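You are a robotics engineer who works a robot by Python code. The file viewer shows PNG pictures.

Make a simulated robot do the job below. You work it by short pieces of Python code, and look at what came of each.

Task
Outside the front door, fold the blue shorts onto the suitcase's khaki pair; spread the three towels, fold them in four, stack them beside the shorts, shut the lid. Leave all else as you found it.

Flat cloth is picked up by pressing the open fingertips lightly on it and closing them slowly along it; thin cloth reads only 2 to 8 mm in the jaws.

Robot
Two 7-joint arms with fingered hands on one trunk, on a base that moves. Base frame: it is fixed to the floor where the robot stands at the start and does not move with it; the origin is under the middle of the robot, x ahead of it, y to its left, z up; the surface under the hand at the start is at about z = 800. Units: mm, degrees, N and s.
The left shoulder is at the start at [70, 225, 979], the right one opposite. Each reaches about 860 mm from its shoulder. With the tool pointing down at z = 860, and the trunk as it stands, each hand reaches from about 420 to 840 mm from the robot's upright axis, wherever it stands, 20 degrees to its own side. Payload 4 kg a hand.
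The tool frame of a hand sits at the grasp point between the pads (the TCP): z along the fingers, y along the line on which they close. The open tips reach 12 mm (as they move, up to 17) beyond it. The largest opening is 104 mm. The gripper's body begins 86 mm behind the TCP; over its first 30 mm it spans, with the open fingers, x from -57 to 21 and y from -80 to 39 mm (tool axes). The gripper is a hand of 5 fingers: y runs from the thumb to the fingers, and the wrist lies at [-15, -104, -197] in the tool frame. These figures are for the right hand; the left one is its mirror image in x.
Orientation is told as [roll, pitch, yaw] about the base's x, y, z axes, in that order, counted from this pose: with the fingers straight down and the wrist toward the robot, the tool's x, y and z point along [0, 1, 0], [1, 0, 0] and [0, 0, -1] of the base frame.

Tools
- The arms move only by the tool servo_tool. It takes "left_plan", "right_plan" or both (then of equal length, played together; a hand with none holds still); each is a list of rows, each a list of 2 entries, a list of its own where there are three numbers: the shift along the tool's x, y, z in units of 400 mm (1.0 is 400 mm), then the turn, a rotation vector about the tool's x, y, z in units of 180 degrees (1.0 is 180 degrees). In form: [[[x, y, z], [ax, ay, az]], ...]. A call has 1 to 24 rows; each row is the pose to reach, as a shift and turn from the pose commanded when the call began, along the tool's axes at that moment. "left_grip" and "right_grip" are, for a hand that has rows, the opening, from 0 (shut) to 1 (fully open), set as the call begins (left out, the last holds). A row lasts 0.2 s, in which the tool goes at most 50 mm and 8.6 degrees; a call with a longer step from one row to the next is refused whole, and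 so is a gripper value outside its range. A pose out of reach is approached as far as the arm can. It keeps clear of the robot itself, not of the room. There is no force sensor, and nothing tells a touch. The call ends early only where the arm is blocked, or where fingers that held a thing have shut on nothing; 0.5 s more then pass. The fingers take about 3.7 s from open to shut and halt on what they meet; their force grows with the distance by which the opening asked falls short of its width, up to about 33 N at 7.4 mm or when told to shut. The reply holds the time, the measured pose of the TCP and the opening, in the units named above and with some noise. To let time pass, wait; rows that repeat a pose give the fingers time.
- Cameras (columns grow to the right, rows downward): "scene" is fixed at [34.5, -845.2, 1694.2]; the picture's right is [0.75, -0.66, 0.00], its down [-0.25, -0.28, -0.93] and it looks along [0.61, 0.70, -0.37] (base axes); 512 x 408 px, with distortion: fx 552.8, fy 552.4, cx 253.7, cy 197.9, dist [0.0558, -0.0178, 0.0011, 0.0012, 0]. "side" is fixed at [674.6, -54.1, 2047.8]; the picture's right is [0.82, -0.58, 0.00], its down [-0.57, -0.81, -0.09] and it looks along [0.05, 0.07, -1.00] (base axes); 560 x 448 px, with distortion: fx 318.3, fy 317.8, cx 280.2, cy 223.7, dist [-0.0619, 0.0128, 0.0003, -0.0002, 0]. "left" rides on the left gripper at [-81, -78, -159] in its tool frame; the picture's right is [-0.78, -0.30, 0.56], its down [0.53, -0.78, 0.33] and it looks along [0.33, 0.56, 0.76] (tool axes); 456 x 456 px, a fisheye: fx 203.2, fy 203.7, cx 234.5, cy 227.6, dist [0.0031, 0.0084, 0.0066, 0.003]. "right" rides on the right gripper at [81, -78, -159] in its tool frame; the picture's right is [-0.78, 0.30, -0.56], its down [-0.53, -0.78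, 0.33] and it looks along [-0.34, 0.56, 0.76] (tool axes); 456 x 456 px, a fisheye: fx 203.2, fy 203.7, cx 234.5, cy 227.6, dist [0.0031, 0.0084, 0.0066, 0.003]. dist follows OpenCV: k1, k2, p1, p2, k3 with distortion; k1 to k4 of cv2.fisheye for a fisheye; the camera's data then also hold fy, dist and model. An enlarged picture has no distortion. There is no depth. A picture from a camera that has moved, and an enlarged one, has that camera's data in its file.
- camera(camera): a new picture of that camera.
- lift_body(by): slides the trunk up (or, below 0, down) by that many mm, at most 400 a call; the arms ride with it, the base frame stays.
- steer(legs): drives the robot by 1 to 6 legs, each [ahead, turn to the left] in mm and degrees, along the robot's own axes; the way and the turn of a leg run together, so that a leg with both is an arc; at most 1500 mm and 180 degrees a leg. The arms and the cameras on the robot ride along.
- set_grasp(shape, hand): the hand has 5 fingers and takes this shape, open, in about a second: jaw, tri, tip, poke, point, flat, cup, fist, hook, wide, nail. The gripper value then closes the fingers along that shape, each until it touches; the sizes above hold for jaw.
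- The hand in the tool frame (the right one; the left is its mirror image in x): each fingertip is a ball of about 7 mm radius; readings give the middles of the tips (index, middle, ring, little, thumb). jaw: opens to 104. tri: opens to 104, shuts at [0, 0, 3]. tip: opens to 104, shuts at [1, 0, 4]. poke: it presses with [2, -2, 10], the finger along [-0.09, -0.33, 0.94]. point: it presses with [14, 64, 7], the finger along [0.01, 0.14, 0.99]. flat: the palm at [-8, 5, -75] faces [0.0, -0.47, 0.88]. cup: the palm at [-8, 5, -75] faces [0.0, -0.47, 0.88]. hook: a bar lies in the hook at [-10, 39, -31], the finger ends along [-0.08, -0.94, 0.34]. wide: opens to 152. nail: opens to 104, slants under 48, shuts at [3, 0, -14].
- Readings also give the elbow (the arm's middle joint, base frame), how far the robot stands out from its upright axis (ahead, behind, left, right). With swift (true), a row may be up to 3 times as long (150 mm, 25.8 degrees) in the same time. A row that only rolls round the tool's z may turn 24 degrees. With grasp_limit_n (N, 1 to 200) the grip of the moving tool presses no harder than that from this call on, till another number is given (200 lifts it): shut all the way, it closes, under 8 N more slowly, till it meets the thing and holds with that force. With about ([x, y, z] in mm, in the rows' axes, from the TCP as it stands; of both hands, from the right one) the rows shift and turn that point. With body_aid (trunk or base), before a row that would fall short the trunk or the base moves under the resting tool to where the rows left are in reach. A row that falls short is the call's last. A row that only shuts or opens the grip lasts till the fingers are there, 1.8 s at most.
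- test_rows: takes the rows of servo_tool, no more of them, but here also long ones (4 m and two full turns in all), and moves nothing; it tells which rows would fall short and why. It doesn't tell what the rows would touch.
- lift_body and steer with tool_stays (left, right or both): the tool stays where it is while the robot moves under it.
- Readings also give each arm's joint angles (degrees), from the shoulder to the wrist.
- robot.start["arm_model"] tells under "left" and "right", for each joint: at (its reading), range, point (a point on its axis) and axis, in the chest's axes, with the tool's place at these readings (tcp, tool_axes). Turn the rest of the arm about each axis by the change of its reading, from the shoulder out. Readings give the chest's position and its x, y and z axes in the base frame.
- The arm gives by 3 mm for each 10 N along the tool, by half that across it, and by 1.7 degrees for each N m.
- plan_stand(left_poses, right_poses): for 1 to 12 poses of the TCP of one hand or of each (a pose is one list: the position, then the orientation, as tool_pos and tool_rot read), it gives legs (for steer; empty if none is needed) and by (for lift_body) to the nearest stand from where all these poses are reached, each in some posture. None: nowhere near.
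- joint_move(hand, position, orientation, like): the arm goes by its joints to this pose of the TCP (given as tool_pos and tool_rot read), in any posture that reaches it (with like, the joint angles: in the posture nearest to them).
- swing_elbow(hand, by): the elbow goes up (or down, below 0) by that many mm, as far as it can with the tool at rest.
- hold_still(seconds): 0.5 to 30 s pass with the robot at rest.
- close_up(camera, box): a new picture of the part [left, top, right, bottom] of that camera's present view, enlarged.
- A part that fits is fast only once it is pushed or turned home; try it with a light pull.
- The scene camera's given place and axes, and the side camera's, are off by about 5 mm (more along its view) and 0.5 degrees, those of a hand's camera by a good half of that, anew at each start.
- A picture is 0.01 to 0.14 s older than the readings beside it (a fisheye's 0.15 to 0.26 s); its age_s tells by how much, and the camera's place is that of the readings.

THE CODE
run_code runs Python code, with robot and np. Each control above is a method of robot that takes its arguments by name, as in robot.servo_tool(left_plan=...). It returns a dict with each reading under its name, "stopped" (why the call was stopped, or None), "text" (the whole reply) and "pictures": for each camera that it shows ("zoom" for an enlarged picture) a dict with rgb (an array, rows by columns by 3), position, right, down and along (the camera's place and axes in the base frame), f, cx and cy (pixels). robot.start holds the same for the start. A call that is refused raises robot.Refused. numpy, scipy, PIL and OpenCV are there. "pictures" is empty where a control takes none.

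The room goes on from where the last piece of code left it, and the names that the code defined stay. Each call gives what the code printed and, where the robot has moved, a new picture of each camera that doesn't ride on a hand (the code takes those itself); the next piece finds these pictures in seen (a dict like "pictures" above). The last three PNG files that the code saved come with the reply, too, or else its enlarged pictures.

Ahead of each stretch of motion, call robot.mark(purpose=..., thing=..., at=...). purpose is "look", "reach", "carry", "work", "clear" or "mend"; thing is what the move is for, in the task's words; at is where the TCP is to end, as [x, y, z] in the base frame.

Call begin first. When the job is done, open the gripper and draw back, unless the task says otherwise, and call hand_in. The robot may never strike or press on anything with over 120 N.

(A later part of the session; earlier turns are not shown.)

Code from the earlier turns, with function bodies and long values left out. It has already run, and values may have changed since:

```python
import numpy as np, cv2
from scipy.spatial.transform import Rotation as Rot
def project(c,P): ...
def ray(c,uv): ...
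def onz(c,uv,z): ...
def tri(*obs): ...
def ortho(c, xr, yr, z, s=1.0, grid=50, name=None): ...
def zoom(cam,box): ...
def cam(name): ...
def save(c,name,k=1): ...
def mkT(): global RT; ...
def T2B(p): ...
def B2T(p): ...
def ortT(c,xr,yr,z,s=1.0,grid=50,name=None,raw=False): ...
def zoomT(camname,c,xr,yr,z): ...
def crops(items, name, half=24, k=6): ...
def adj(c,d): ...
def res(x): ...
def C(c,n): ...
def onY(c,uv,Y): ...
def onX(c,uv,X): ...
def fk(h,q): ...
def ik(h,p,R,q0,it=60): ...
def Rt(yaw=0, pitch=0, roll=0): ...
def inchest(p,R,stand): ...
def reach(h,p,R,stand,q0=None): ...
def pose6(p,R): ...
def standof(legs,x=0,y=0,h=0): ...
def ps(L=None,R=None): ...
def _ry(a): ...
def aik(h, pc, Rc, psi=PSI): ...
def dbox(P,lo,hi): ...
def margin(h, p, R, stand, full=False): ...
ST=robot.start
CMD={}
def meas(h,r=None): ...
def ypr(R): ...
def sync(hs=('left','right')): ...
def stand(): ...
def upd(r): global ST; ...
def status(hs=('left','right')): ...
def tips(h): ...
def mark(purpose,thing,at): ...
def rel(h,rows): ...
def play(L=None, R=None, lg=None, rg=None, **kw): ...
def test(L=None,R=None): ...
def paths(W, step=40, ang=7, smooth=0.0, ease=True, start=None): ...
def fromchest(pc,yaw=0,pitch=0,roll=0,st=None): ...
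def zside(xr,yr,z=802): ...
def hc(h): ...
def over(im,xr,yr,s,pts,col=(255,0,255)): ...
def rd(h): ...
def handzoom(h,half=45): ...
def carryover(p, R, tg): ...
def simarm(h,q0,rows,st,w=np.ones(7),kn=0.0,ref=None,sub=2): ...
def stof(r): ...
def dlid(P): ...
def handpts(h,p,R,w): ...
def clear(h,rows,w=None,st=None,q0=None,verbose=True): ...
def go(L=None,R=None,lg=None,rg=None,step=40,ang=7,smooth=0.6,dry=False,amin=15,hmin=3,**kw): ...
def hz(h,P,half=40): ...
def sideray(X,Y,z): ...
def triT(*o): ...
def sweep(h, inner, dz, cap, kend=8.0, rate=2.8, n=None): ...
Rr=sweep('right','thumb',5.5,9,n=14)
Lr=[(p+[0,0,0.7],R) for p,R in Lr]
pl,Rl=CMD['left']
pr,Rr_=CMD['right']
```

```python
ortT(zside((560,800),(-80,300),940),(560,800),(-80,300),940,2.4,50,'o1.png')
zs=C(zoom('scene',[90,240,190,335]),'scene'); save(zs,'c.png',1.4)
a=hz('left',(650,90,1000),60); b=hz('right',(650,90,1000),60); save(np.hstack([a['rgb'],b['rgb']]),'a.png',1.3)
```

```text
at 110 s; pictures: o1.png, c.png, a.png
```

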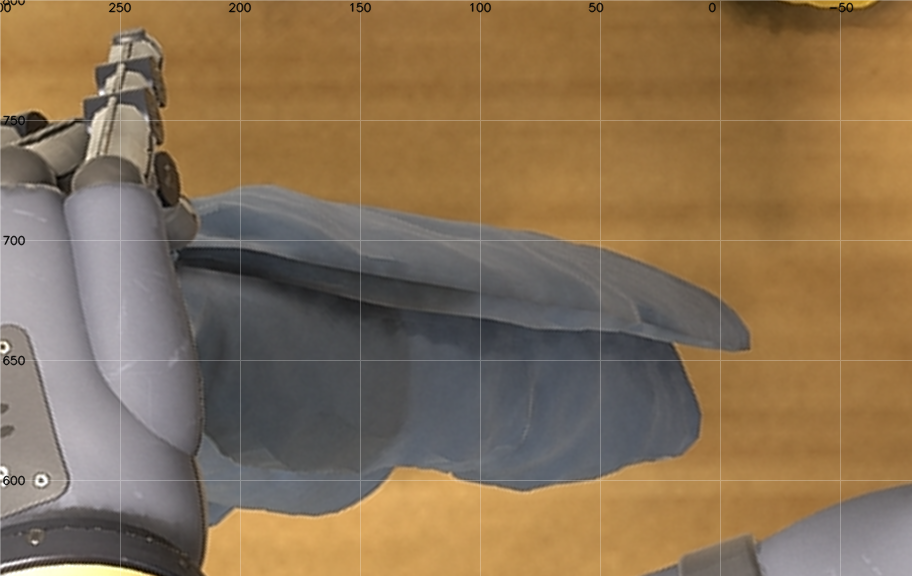

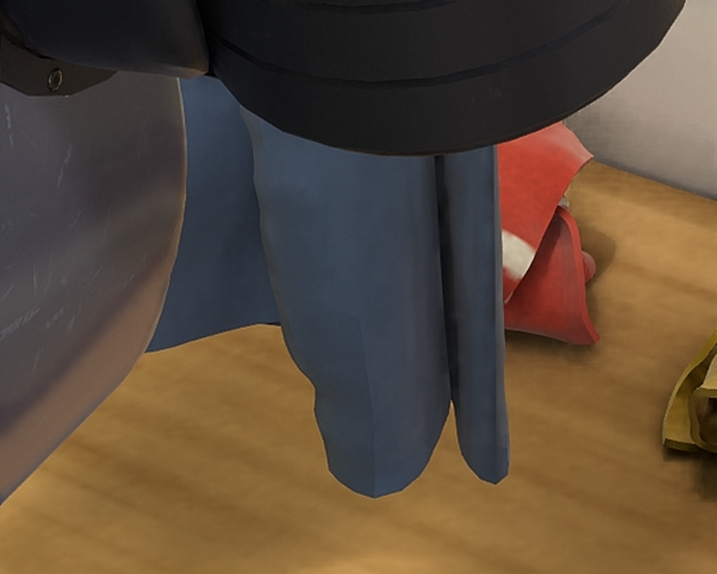

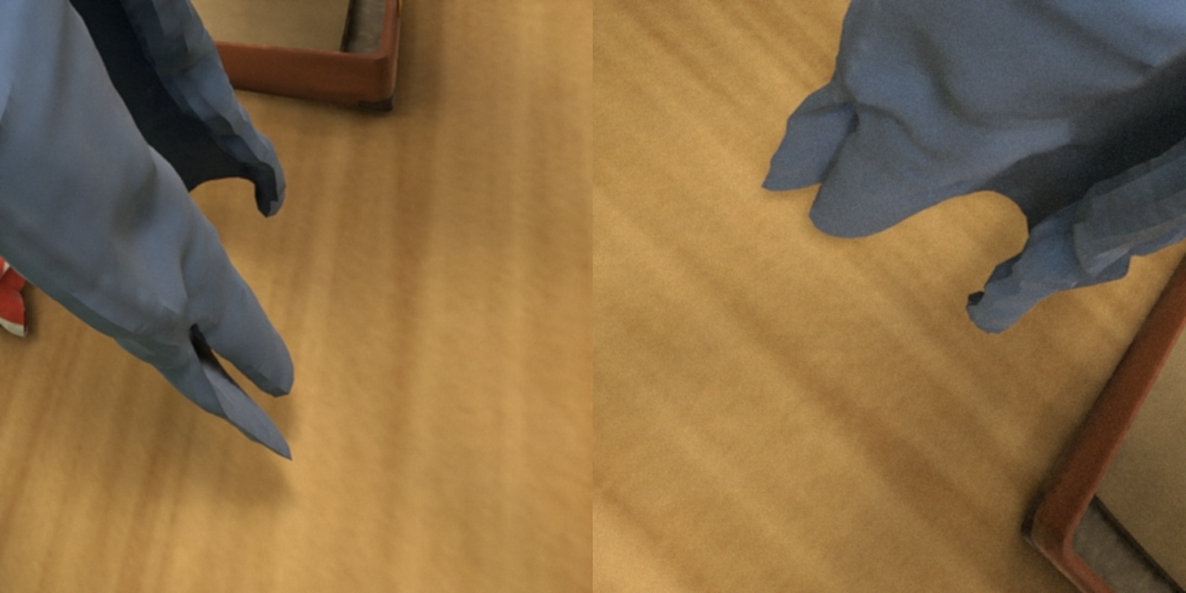

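```python
print('lowest corner',triT((zs,(375/1.4,497/1.4)),(b,((985-593)/1.3,332/1.3)),(a,(268/1.3,216/1.3))))
print('B inner hem',triT((b,((763-593)/1.3,187/1.3)),(a,(291/1.3,460/1.3))))
for hd in (-5,-12,-20):
    st=(162,-154,hd,1270)
    print(hd,[round(float(margin(*x,st))) for x in [('left',(860,-215,1270),Rt(-40,-20)),('right',(860,-335,1270),Rt(30,-20)),('left',(640,-205,1040),Rt(-40,0)),('right',(640,-325,1040),Rt(25,0)),('left',(850,-210,840),Rt(-30,15)),('right',(835,-325,840),Rt(25,15))]])
```

```text
lowest corner (array([619.8,  26.4, 900.5]), array([ 2.4, 16.6, 15.2]))
B inner hem (array([580.2, 215.5, 945.7]), array([3.6, 3.6]))
-5 [46, 53, 28, 21, -99, 10]
-12 [57, 39, 22, 27, 11, -99]
-20 [54, 24, 15, 34, 26, -99]
at 110 s; pictures: none, as the robot has not moved
```

```python
go(L=[((680,170,1395),Rt(-40,-22))],R=[((680,55,1423),Rt(45,-18))],step=15,ang=5)
upd(robot.steer(legs=[[50,-28]])); sync(); status()
save(np.hstack([cam('left')['rgb'],cam('right')['rgb']]),'b.png',1.3)
```

```text
left arm clearance (89, 'box', 0) hand (237, 'box', 0) joint margin 49 j 5 end elbow [291.0, 388.0, 1415.0]
right arm clearance (330, 'wallR', 5) hand (291, 'wallB', 5) joint margin 24 j 6 end elbow [614.0, -360.0, 1476.0]
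t 115.1 stand [211.6, -153.6, -11.9, 1402.5]
  left [820.2, -113.6, 1397.3] [-68.0, -22.1, -0.0] err [0.0, 0.0, 0.0] w 0.0 elbow [580.0, 264.0, 1415.0] q [91, 55, -67, 94, 109, -57, -17]
  right [766.9, -212.8, 1423.0] [16.7, -18.0, 0.1] err [0.0, 0.0, 0.0] w 0.0 elbow [513.0, -546.0, 1473.0] q [102, 20, -72, 101, 61, -76, 54]
at 115 s; pictures: scene, side, b.png
```

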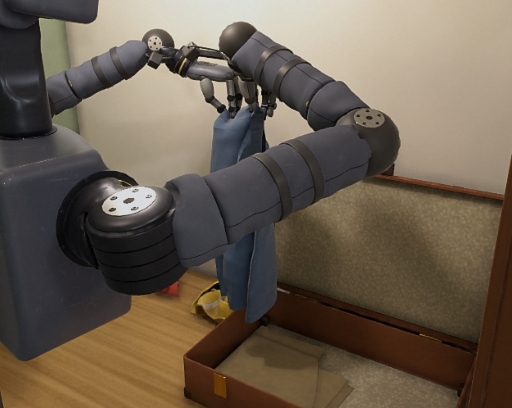

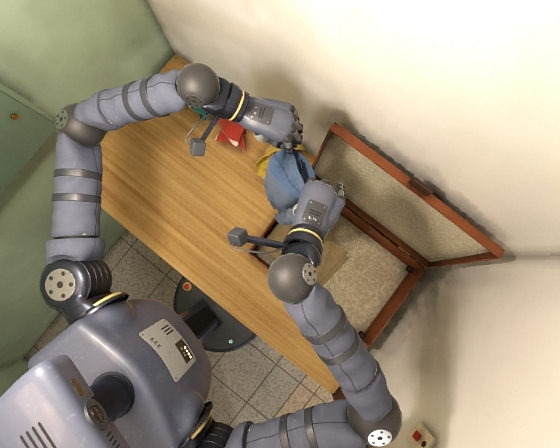

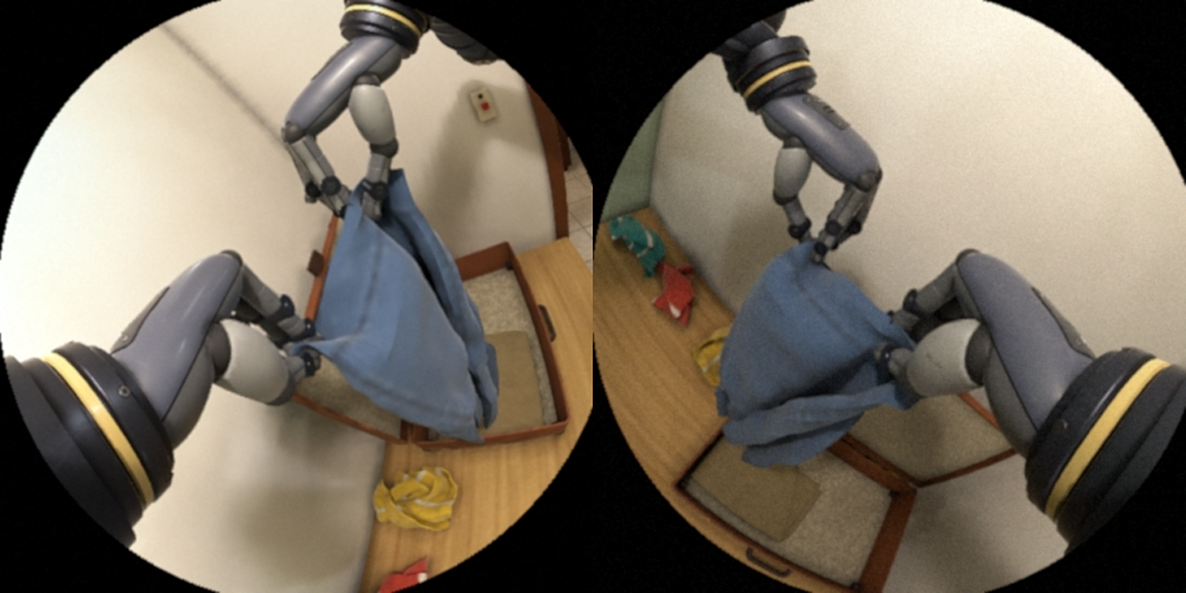

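```python
go(L=[((845,-215,1425),Rt(-45,-20))],R=[((850,-331,1400),Rt(22,-15))],step=12,ang=5); status()
save(np.hstack([cam('left')['rgb'],cam('right')['rgb']]),'b.png',1.3)
zs=C(zoom('scene',[230,180,400,380]),'scene'); save(zs,'c.png',1.5)
```

```text
left arm clearance (201, 'wallB', 0) hand (128, 'wallB', 13) joint margin 48 j 4 end elbow [623.0, 181.0, 1469.0]
right arm clearance (105, 'wallR', 13) hand (130, 'wallB', 13) joint margin 40 j 6 end elbow [496.0, -585.0, 1441.0]
t 122.8 stand [210.9, -152.2, -11.9, 1402.2]
  left [843.4, -213.9, 1425.3] [-45.2, -20.0, -0.1] err [-1.6, 1.1, 0.3] w 0.0 elbow [622.0, 183.0, 1469.0] q [103, 38, -78, 94, 77, -58, 29]
  right [848.8, -329.8, 1400.7] [21.8, -15.3, -0.1] err [-1.2, 1.2, 0.7] w 0.0 elbow [494.0, -585.0, 1441.0] q [96, 28, -70, 83, 73, -64, 23]
at 123 s; pictures: scene, side, b.png, c.png
```

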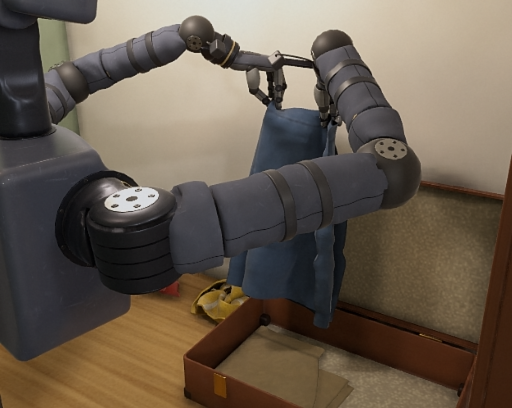

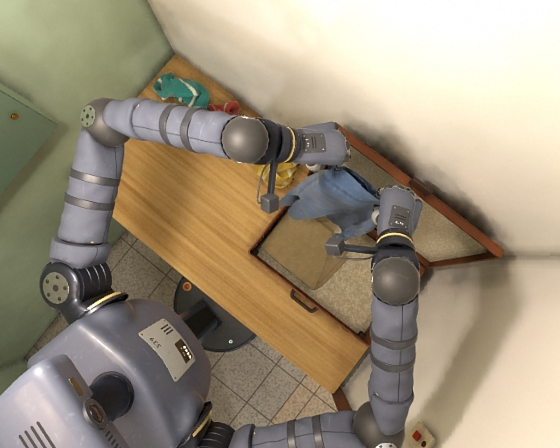

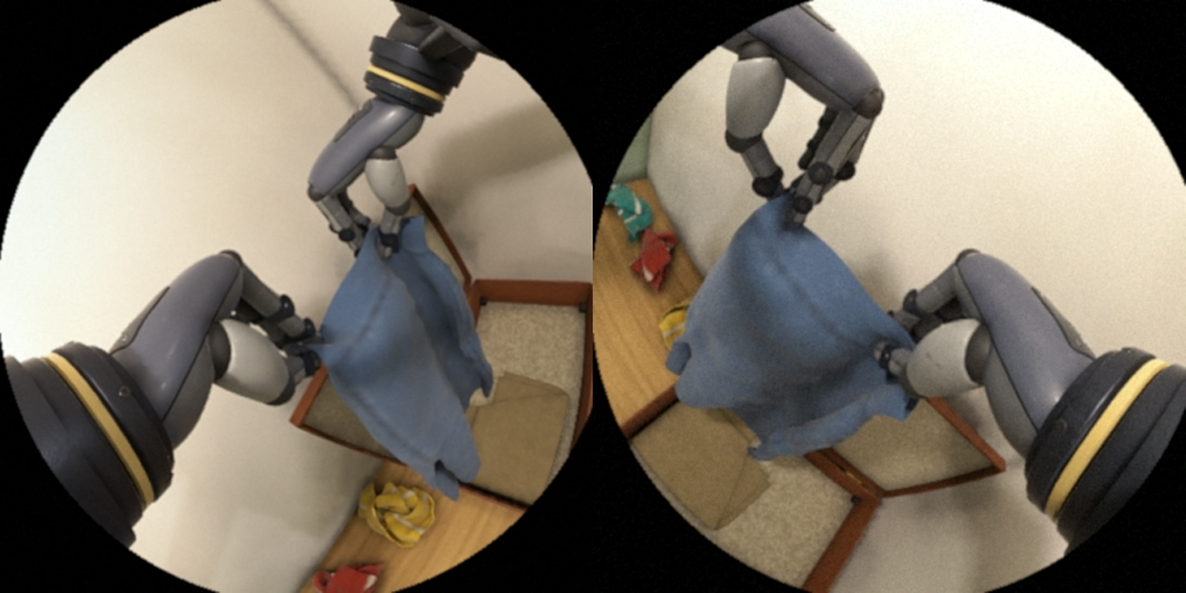

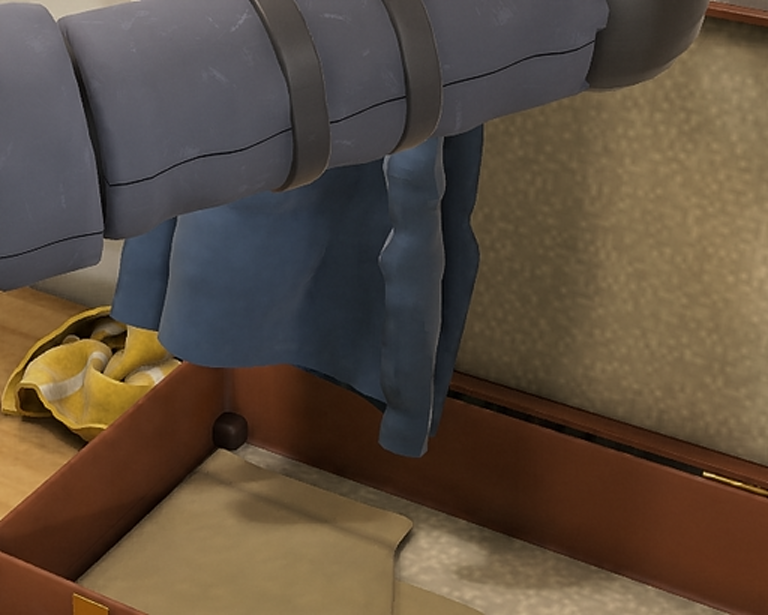

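```python
status()
a=hz('left',(810,-250,960),55); b=hz('right',(810,-250,960),55); save(np.hstack([a['rgb'],b['rgb']]),'a.png',1.3)
zs=C(zoom('scene',[215,230,375,350]),'scene'); save(zs,'c.png',1.5)
```

```text
t 122.8 stand [210.9, -152.2, -11.9, 1402.2]
  left [843.4, -213.9, 1425.3] [-45.2, -20.0, -0.1] err [-1.6, 1.1, 0.3] w 0.0 elbow [622.0, 183.0, 1469.0] q [103, 38, -78, 94, 77, -58, 29]
  right [848.8, -329.8, 1400.7] [21.8, -15.3, -0.1] err [-1.2, 1.2, 0.7] w 0.0 elbow [494.0, -585.0, 1441.0] q [96, 28, -70, 83, 73, -64, 23]
at 126 s; pictures: a.png, c.png
```

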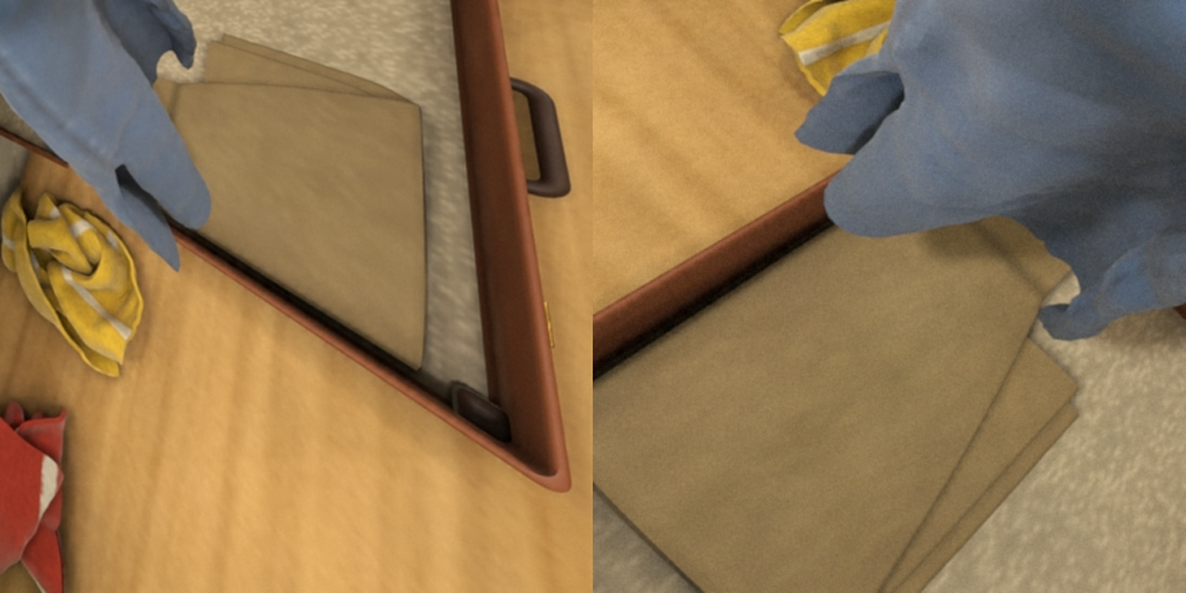

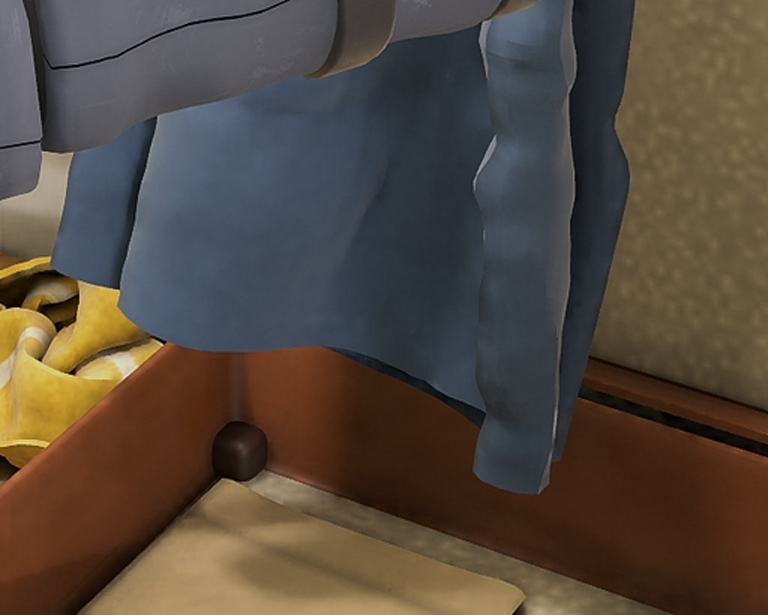

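```python
print('B inner',triT((a,(178/1.3,270/1.3)),(b,((794-593)/1.3,135/1.3)),(zs,(50/1.5,268/1.5))))
print('T inner',triT((a,(203/1.3,225/1.3)),(b,((826-593)/1.3,208/1.3)),(zs,(118/1.5,302/1.5))))
print('T outer',triT((a,(190/1.3,67/1.3)),(b,((1040-593)/1.3,318/1.3)),(zs,(474/1.5,472/1.5))))
print('khaki hem corner',triT((a,(222/1.3,35/1.3)),(b,((1076-593)/1.3,408/1.3))))
print('khaki waist L',triT((zs,(222/1.5,480/1.5)),sideray(853,-168,909)))
print('khaki waist R',triT((zs,(524/1.5,597/1.5)),(b,((1072-593)/1.3,268/1.3))))
print('khaki front',B2T(onz(a,(420/1.3,105/1.3),818)).round(),B2T(onz(a,(420/1.3,370/1.3),818)).round())
```

```text
B inner (array([ 765.5, -117.6,  989.4]), array([3.6, 4.3, 1.2]))
T inner (array([ 751.9, -171.7,  992.4]), array([5. , 5.6, 1.5]))
T outer (array([ 799.6, -346. ,  928.9]), array([3.9, 4.2, 0.4]))
khaki hem corner (array([ 785.5, -440.2,  838.1]), array([3.2, 3.2]))
khaki waist L (array([ 870.5, -160. ,  812.6]), array([2.4, 2.4]))
khaki waist R (array([ 860.4, -345. ,  814. ]), array([3.9, 4. ]))
khaki front [ 608. -421.  818.] [ 612. -157.  818.]
at 126 s; pictures: none, as the robot has not moved
```

```python
def Ry(a): return Rot.from_euler('y',a,degrees=True).as_matrix()
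RLh=Ry(-38)@Rt(-50,-18)
go(L=[((868,-285,1400),RLh)],R=[((866,-402,1378),Rt(22,0))],step=10,ang=4); status()
a=hz('left',(840,-320,940),60); b=hz('right',(840,-320,940),60); save(np.hstack([a['rgb'],b['rgb']]),'a.png',1.3)
zs=C(zoom('scene',[245,240,405,380]),'scene'); save(zs,'c.png',1.5)
```

```text
left arm clearance (235, 'wallB', 0) hand (128, 'wallB', 0) joint margin 42 j 4 end elbow [642.0, 149.0, 1420.0]
right arm clearance (106, 'wallR', 0) hand (103, 'wallB', 10) joint margin 39 j 6 end elbow [509.0, -561.0, 1455.0]
t 128.3 stand [210.8, -152.2, -11.9, 1401.7]
  left [866.7, -284.1, 1401.1] [-68.2, -38.4, 37.0] err [-1.3, 0.9, 1.1] w 0.0 elbow [641.0, 150.0, 1421.0] q [93, 32, -82, 103, 23, -46, 43]
  right [864.3, -401.1, 1379.3] [22.2, -0.1, -0.1] err [-1.7, 0.9, 1.3] w 0.0 elbow [508.0, -562.0, 1453.0] q [98, 24, -70, 61, 83, -77, 4]
Traceback (most recent call last):
  File "code55", line 5, in <module>
    a=hz('left',(840,-320,940),60); b=hz('right',(840,-320,940),60); save(np.hstack([a['rgb'],b['rgb']]),'a.png',1.3)
  File "code39", line 3, in hz
    c=cam(h); uv=project(c,T2B(P)); return zoom(h,[uv[0]-half,uv[1]-half,uv[0]+half,uv[1]+half])
                                           ~~~~^^^^^^^^^^^^^^^^^^^^^^^^^^^^^^^^^^^^^^^^^^^^^^^^^
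  File "code2", line 64, in zoom
    return robot.close_up(camera=cam,box=[int(b) for b in box])['pictures']['zoom']
           ~~~~~~~~~~~~~~^^^^^^^^^^^^^^^^^^^^^^^^^^^^^^^^^^^^^^
Refused: 536 is not a number from 0 to 456
at 128 s; pictures: scene, side
```

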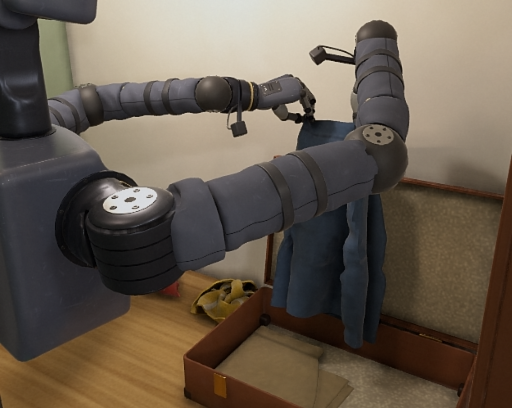

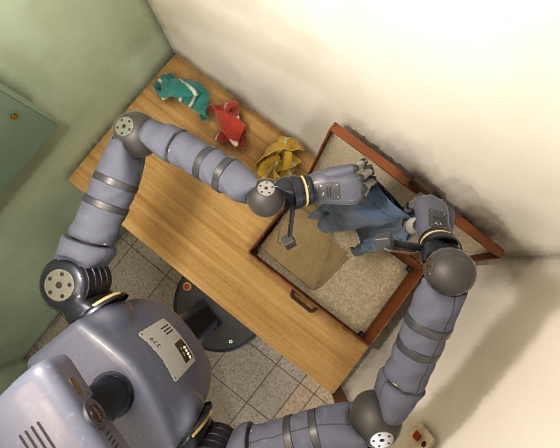

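```python
def hz(h,P,half=40):
    c=cam(h); uv=np.clip(project(c,T2B(P)),half,456-half); return zoom(h,[uv[0]-half,uv[1]-half,uv[0]+half,uv[1]+half])
b=hz('right',(840,-320,940),60); save(b,'a.png',1.3)
zs=C(zoom('scene',[245,240,405,380]),'scene'); save(zs,'c.png',1.5)
ortT(zside((700,950),(-520,-130),940),(700,950),(-520,-130),940,2.2,50,'o1.png')
```

```text
at 131 s; pictures: a.png, c.png, o1.png
```

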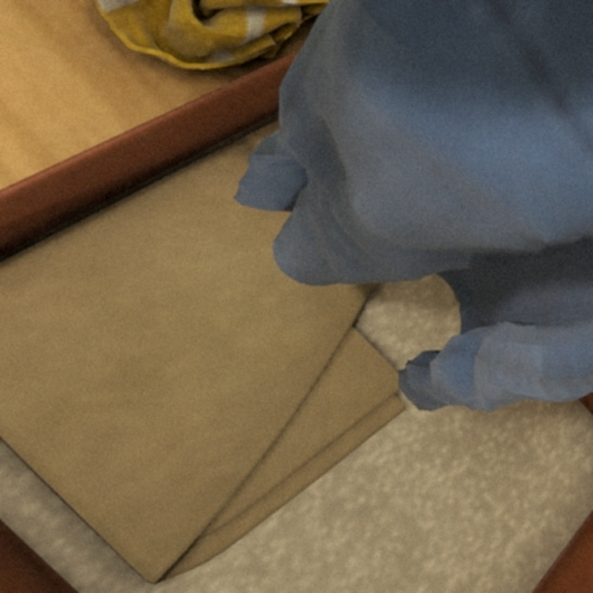

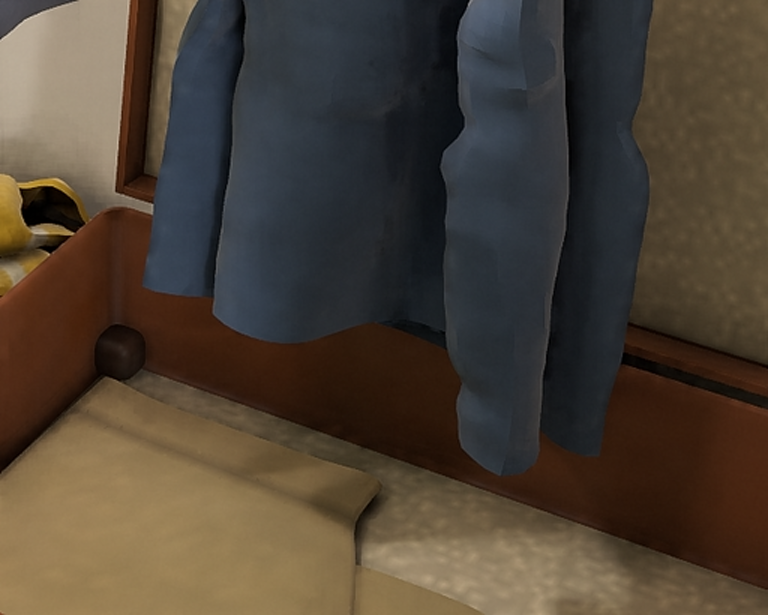

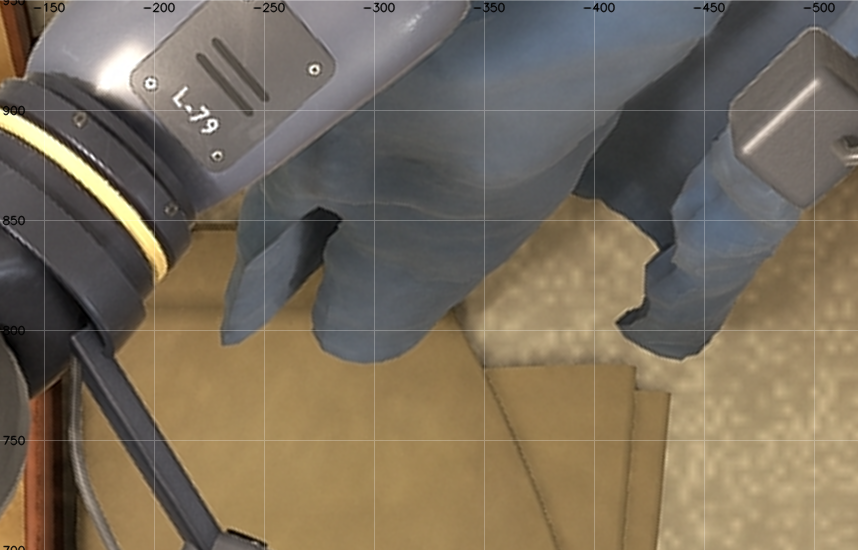

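```python
mark('work','blue shorts',(812,-325,838))
upd(robot.lift_body(by=-100)); sync()
go(L=[((866,-212,1252),RLh),((790,-203,1205),Ry(-30)@Rt(-50,-15))],R=[((864,-329,1238),Rt(22,0)),((783,-320,1200),Rt(22,0))],step=14,ang=4); status()
save(C(zoom('scene',[200,260,400,408]),'scene'),'c.png',1.7)
ortT(zside((560,930),(-560,-120),820),(560,930),(-560,-120),820,2,50,'o1.png')
save(hz('right',(800,-320,830),60),'a.png',1.3)
```

```text
left arm clearance (245, 'lid', 5) hand (97, 'lid', 5) joint margin 20 j 4 end elbow [603.0, 232.0, 1286.0]
right arm clearance (96, 'wallR', 13) hand (73, 'lid', 5) joint margin 39 j 6 end elbow [489.0, -594.0, 1316.0]
t 136.1 stand [210.8, -152.3, -11.9, 1303.5]
  left [791.0, -203.0, 1204.4] [-61.1, -32.3, 26.9] err [1.0, 0.0, -0.6] w 0.0 elbow [603.0, 232.0, 1283.0] q [85, 48, -84, 124, 22, -52, 48]
  right [784.4, -319.9, 1198.8] [21.6, -0.1, -0.1] err [1.4, 0.1, -1.2] w 0.0 elbow [490.0, -593.0, 1314.0] q [91, 30, -75, 93, 73, -73, 30]
at 137 s; pictures: scene, side, c.png, o1.png, a.png
```

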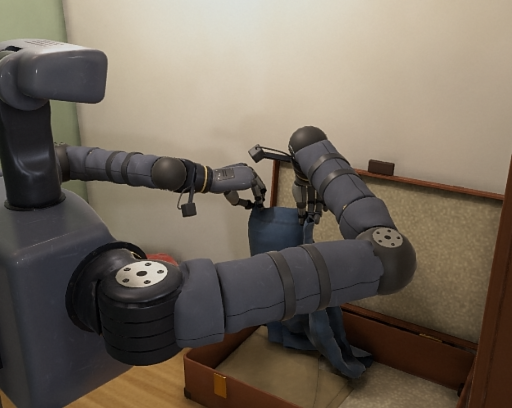

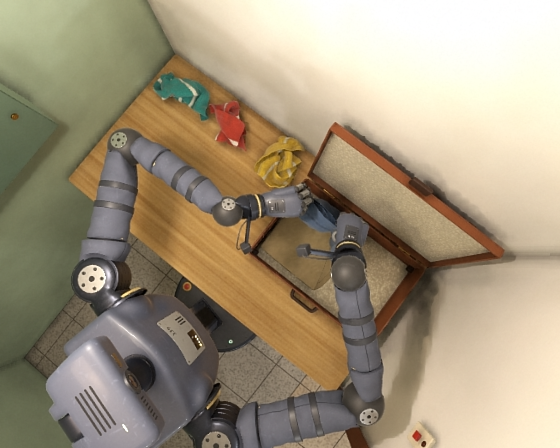

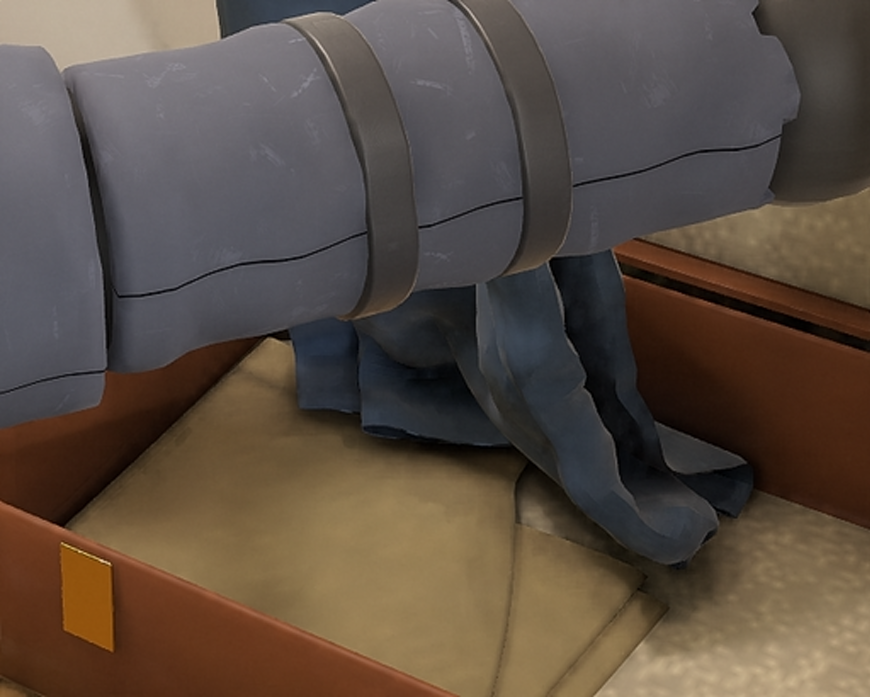

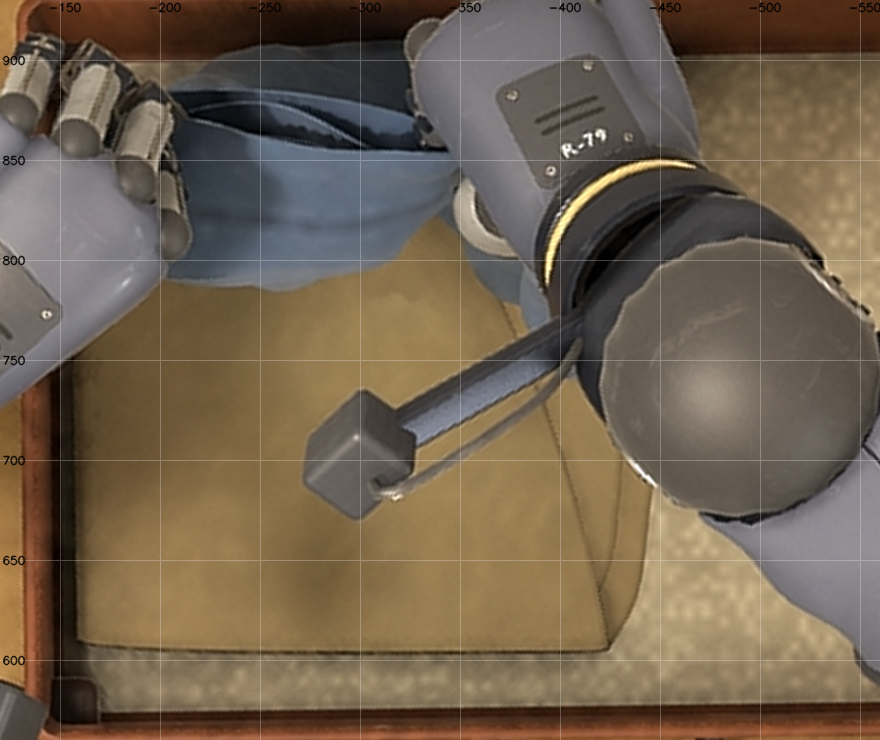

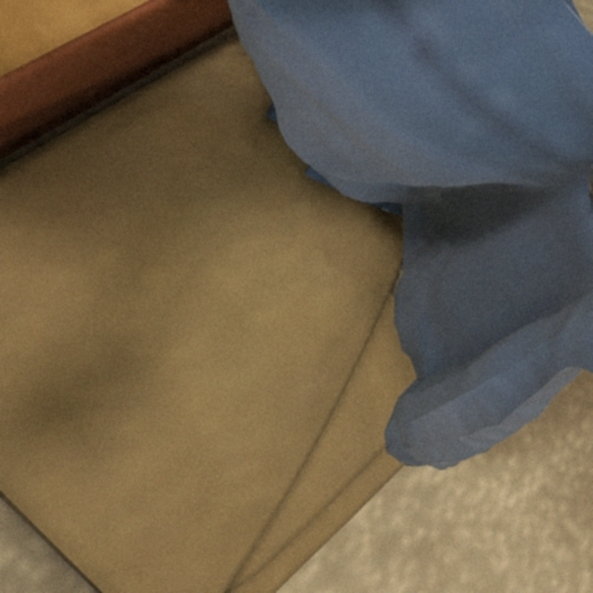

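```python
L=[((690,-200,1175),Ry(-12)@Rt(-48,-10)),((600,-200,1100),Rt(-45,0))]; R=[((680,-318,1172),Rt(24,0)),((590,-318,1098),Rt(28,0))]
if go(L=L,R=R,step=18,ang=4,dry=True):
    go(L=L,R=R,step=18,ang=4); status()
save(C(zoom('scene',[200,260,400,408]),'scene'),'c.png',1.7)
ortT(zside((560,930),(-560,-120),820),(560,930),(-560,-120),820,2,50,'o1.png')
save(np.hstack([cam('left')['rgb'],cam('right')['rgb']]),'b.png',1.3)
```

```text
left arm clearance (259, 'box', 0) hand (164, 'lid', 0) joint margin 7 j 4 end elbow [630.0, 180.0, 1277.0]
right arm clearance (20, 'wallR', 13) hand (149, 'lid', 0) joint margin 7 j 4 end elbow [398.0, -670.0, 1264.0]
ok 14 rows
left arm clearance (259, 'box', 0) hand (164, 'lid', 0) joint margin 7 j 4 end elbow [630.0, 180.0, 1277.0]
right arm clearance (20, 'wallR', 13) hand (149, 'lid', 0) joint margin 7 j 4 end elbow [398.0, -670.0, 1264.0]
t 139.8 stand [210.7, -152.2, -11.9, 1302.9]
  left [601.1, -199.5, 1099.7] [-44.8, -0.1, 0.2] err [1.1, 0.5, -0.3] w 0.0 elbow [629.0, 181.0, 1281.0] q [85, 38, -87, 137, 53, -79, 69]
  right [590.4, -316.7, 1097.1] [27.6, 0.3, -0.1] err [0.4, 1.3, -0.9] w 0.0 elbow [400.0, -668.0, 1263.0] q [79, 50, -80, 137, 59, -71, 50]
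at 140 s; pictures: scene, side, c.png, o1.png, b.png
```

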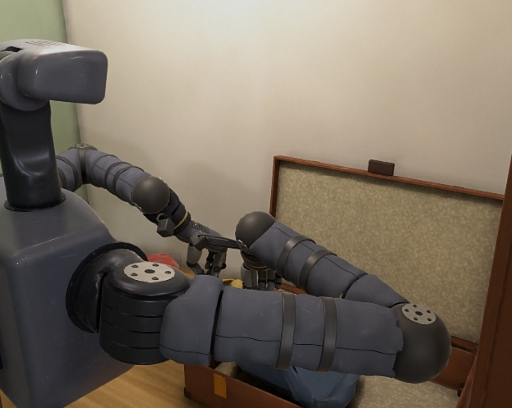

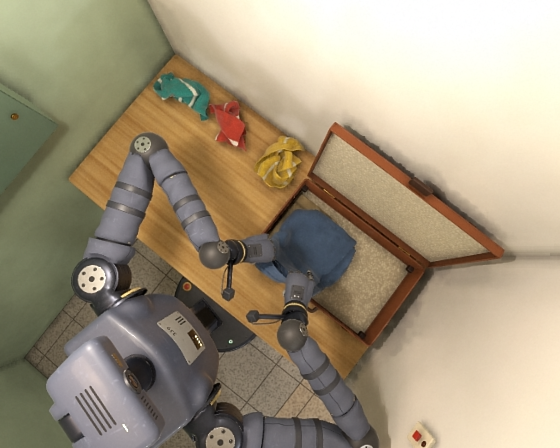

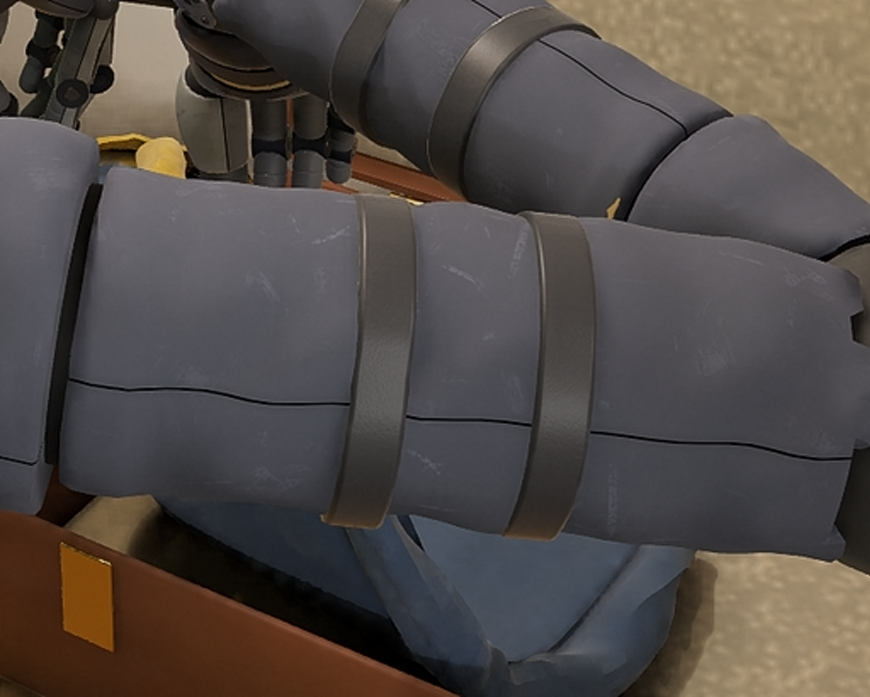

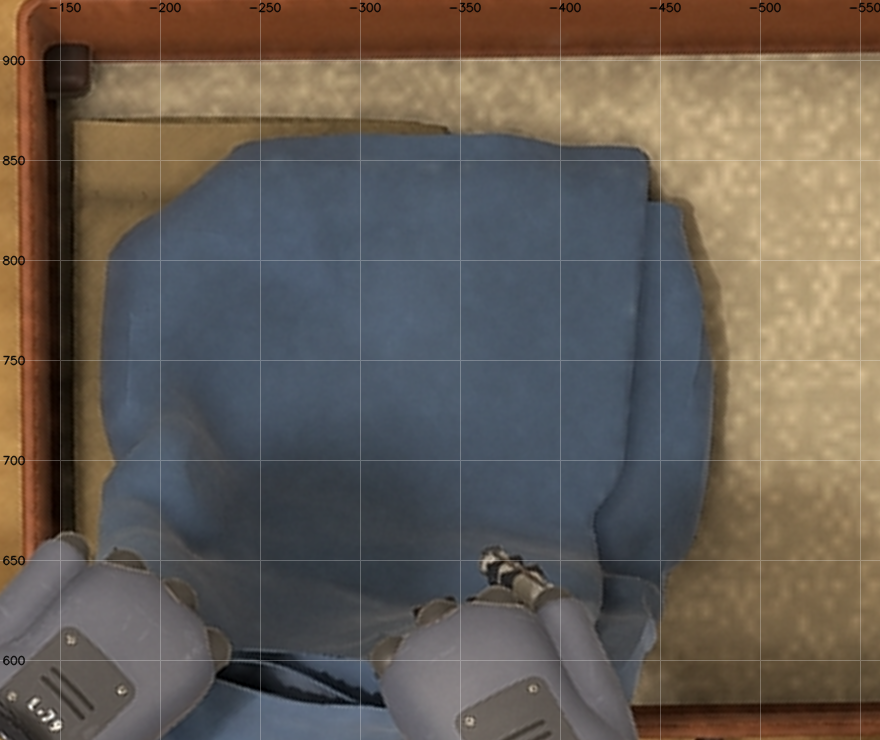

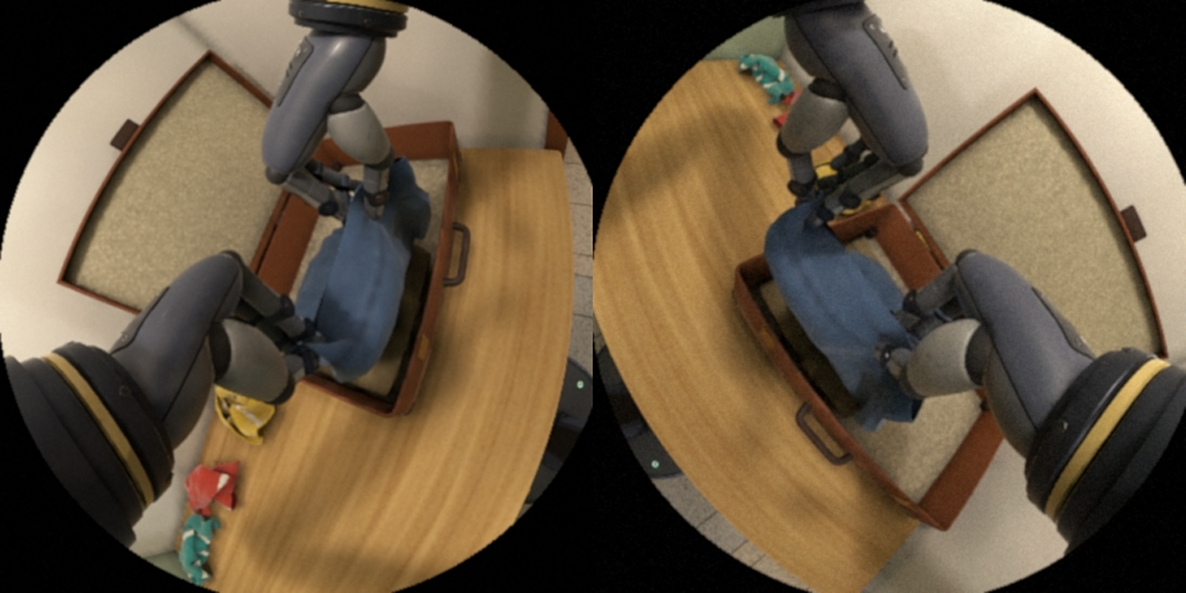

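```python
L=[((600,-200,1050),Rt(-45,0)),((720,-202,965),Rt(-48,0)),((825,-204,858),Rt(-52,0))]; R=[((592,-318,1048),Rt(26,2)),((700,-318,962),Rt(20,8)),((800,-318,858),Rt(14,12))]
go(L=L,R=R,step=18,ang=4); status()
save(C(zoom('scene',[180,260,400,408]),'scene'),'c.png',1.7)
ortT(zside((560,930),(-560,-120),820),(560,930),(-560,-120),830,2,50,'o1.png')
save(np.hstack([cam('left')['rgb'],cam('right')['rgb']]),'b.png',1.3)
```

```text
left arm clearance (93, 'cleft', 20) hand (14, 'back', 20) joint margin 7 j 4 end elbow [629.0, 126.0, 1193.0]
right arm clearance (21, 'wallR', 0) hand (44, 'back', 20) joint margin 7 j 4 end elbow [502.0, -519.0, 1164.0]
t 145.5 stand [210.3, -152.3, -11.9, 1303.5]
  left [826.2, -203.7, 856.8] [-52.0, 0.0, 0.0] err [1.2, 0.3, -1.2] w 0.0 elbow [627.0, 126.0, 1190.0] q [69, 27, -101, 73, 64, -29, 20]
  right [801.3, -317.8, 857.1] [14.0, 12.0, 0.2] err [1.3, 0.2, -0.9] w 0.0 elbow [502.0, -517.0, 1163.0] q [64, 16, -89, 64, 57, -52, 30]
at 146 s; pictures: scene, side, c.png, o1.png, b.png
```

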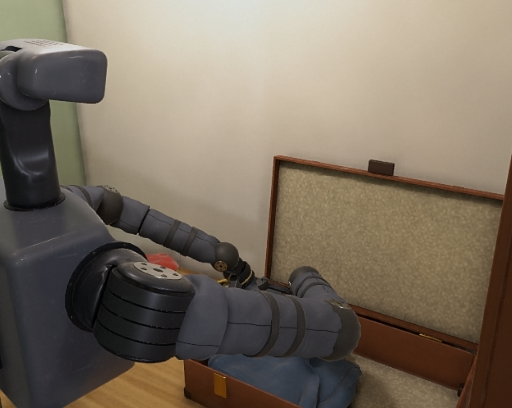

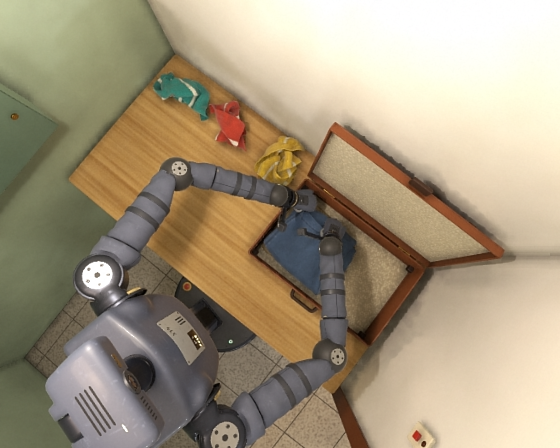

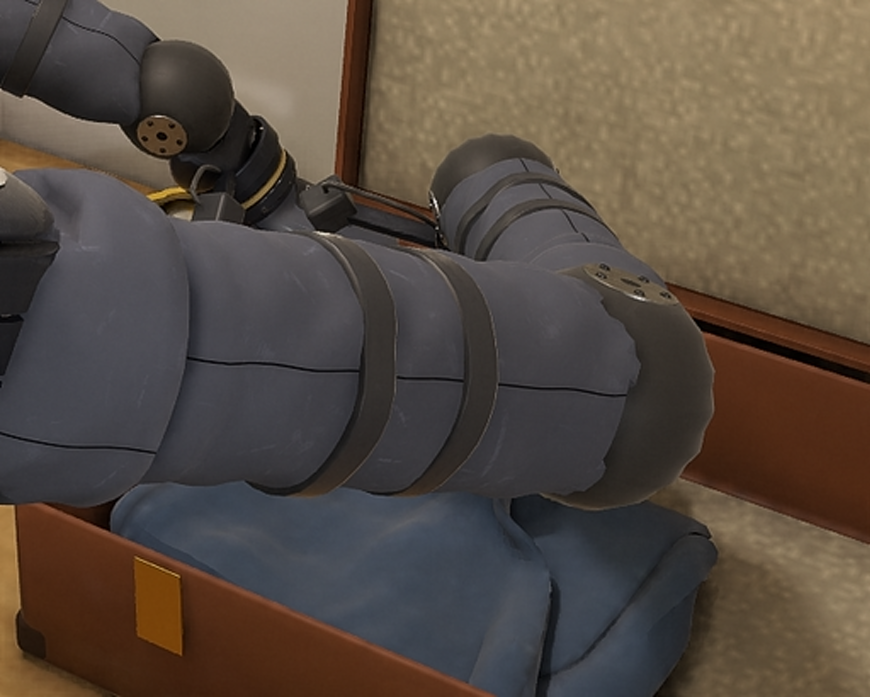

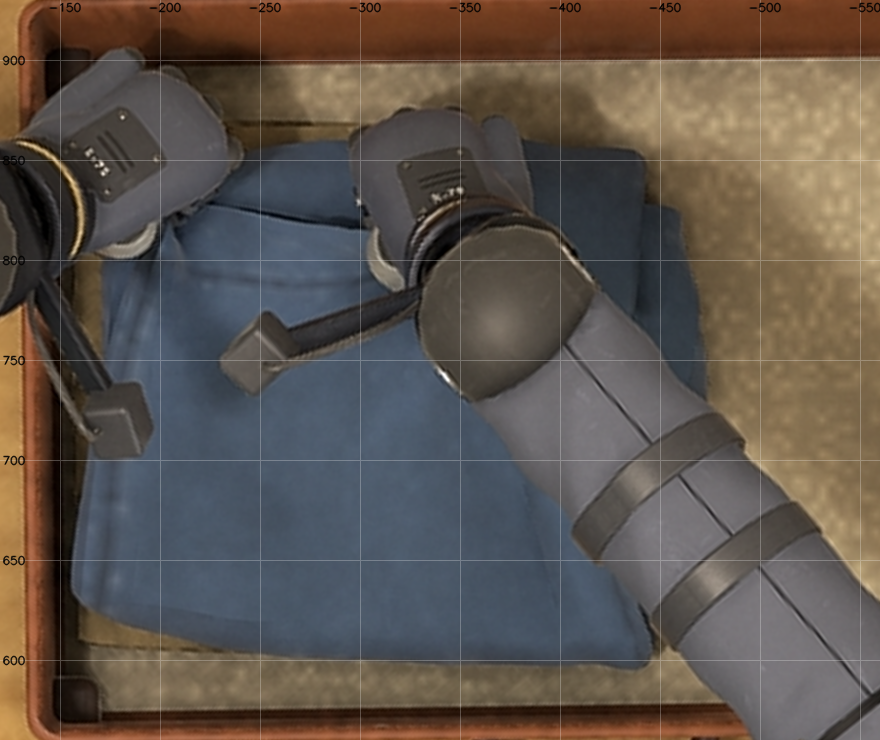

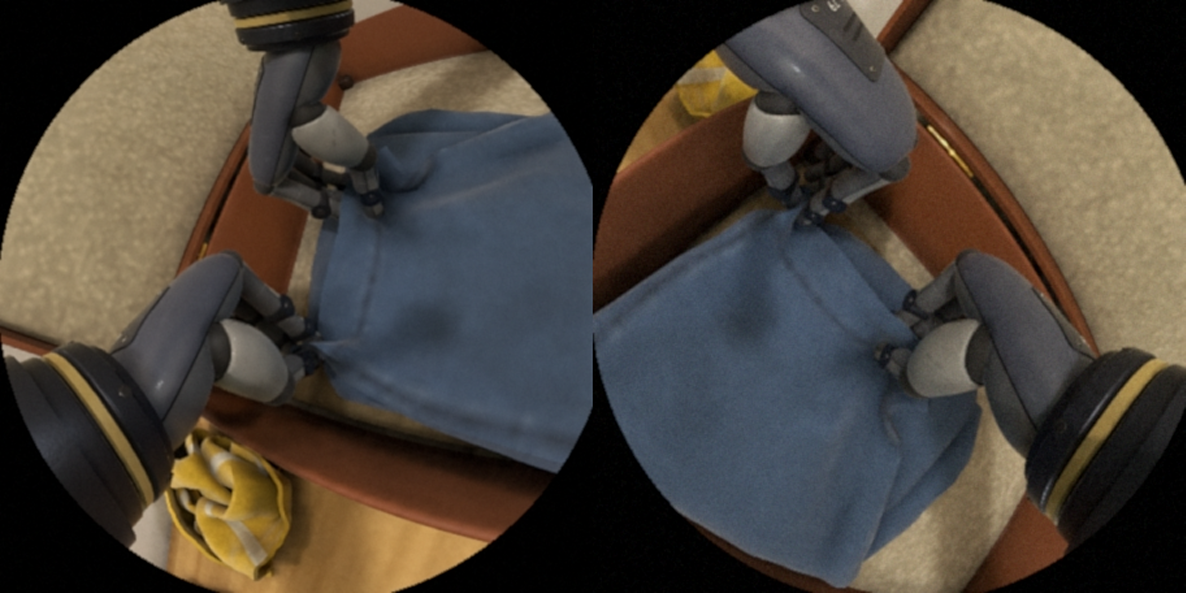

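```python
go(L=[((828,-200,846),Rt(-56,-3))],R=[((818,-318,846),Rt(12,8))],step=10,ang=4); print(rd('left')); print(rd('right'))
mark('clear','blue shorts',(800,-320,960))
go(L=[((824,-193,847),Rt(-56,0))],R=[((826,-317,847),Rt(12,6))],lg=34,rg=46,step=1.3,ang=1)
go(L=[((822,-193,880),Rt(-54,0)),((770,-130,985),Rt(-40,0))],R=[((828,-317,880),Rt(12,6)),((770,-330,985),Rt(12,0))],step=[12,30]); status()
ortT(zside((560,930),(-560,-120),820),(560,930),(-560,-120),830,2,50,'o1.png')
save(np.hstack([cam('left')['rgb'],cam('right')['rgb']]),'b.png',1.3)
```

```text
left arm clearance (80, 'cleft', 3) hand (8, 'cleft', 3) joint margin 45 j 3 end elbow [624.0, 130.0, 1185.0]
right arm clearance (141, 'lid', 3) hand (30, 'back', 3) joint margin 38 j 2 end elbow [501.0, -510.0, 1156.0]
l cmdz 846.0 err [0.8, -0.1, -0.4] rot [0.1, 0.0, -0.0] w 0.0 tipz [4.0, 2.9, 0.0, -11.8, -0.3] tipy [1.1, -3.6, -9.8]
r cmdz 846.0 err [0.6, 1.1, -0.8] rot [0.1, 0.0, 0.1] w 0.0 tipz [5.9, 6.3, -0.1, -10.9, 1.8] tipy [8.7, 2.2, -5.4]
left arm clearance (80, 'cleft', 0) hand (4, 'cleft', 0) joint margin 44 j 3 end elbow [625.0, 130.0, 1189.0]
right arm clearance (139, 'lid', 7) hand (11, 'back', 7) joint margin 38 j 2 end elbow [500.0, -508.0, 1154.0]
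left arm clearance (91, 'cleft', 0) hand (2, 'cleft', 4) joint margin 36 j 4 end elbow [599.0, 234.0, 1254.0]
right arm clearance (90, 'wallR', 8) hand (10, 'back', 1) joint margin 38 j 2 end elbow [468.0, -600.0, 1211.0]
Traceback (most recent call last):
  File "code60", line 5, in <module>
    go(L=[((822,-193,880),Rt(-54,0)),((770,-130,985),Rt(-40,0))],R=[((828,-317,880),Rt(12,6)),((770,-330,985),Rt(12,0))],step=[12,30]); status()
    ~~^^^^^^^^^^^^^^^^^^^^^^^^^^^^^^^^^^^^^^^^^^^^^^^^^^^^^^^^^^^^^^^^^^^^^^^^^^^^^^^^^^^^^^^^^^^^^^^^^^^^^^^^^^^^^^^^^^^^^^^^^^^^^^^^
  File "code33", line 38, in go
    if not ok: raise RuntimeError('move not made: check failed')
               ^^^^^^^^^^^^^^^^^^^^^^^^^^^^^^^^^^^^^^^^^^^^^^^^^
RuntimeError: move not made: check failed
at 149 s; pictures: scene, side
```

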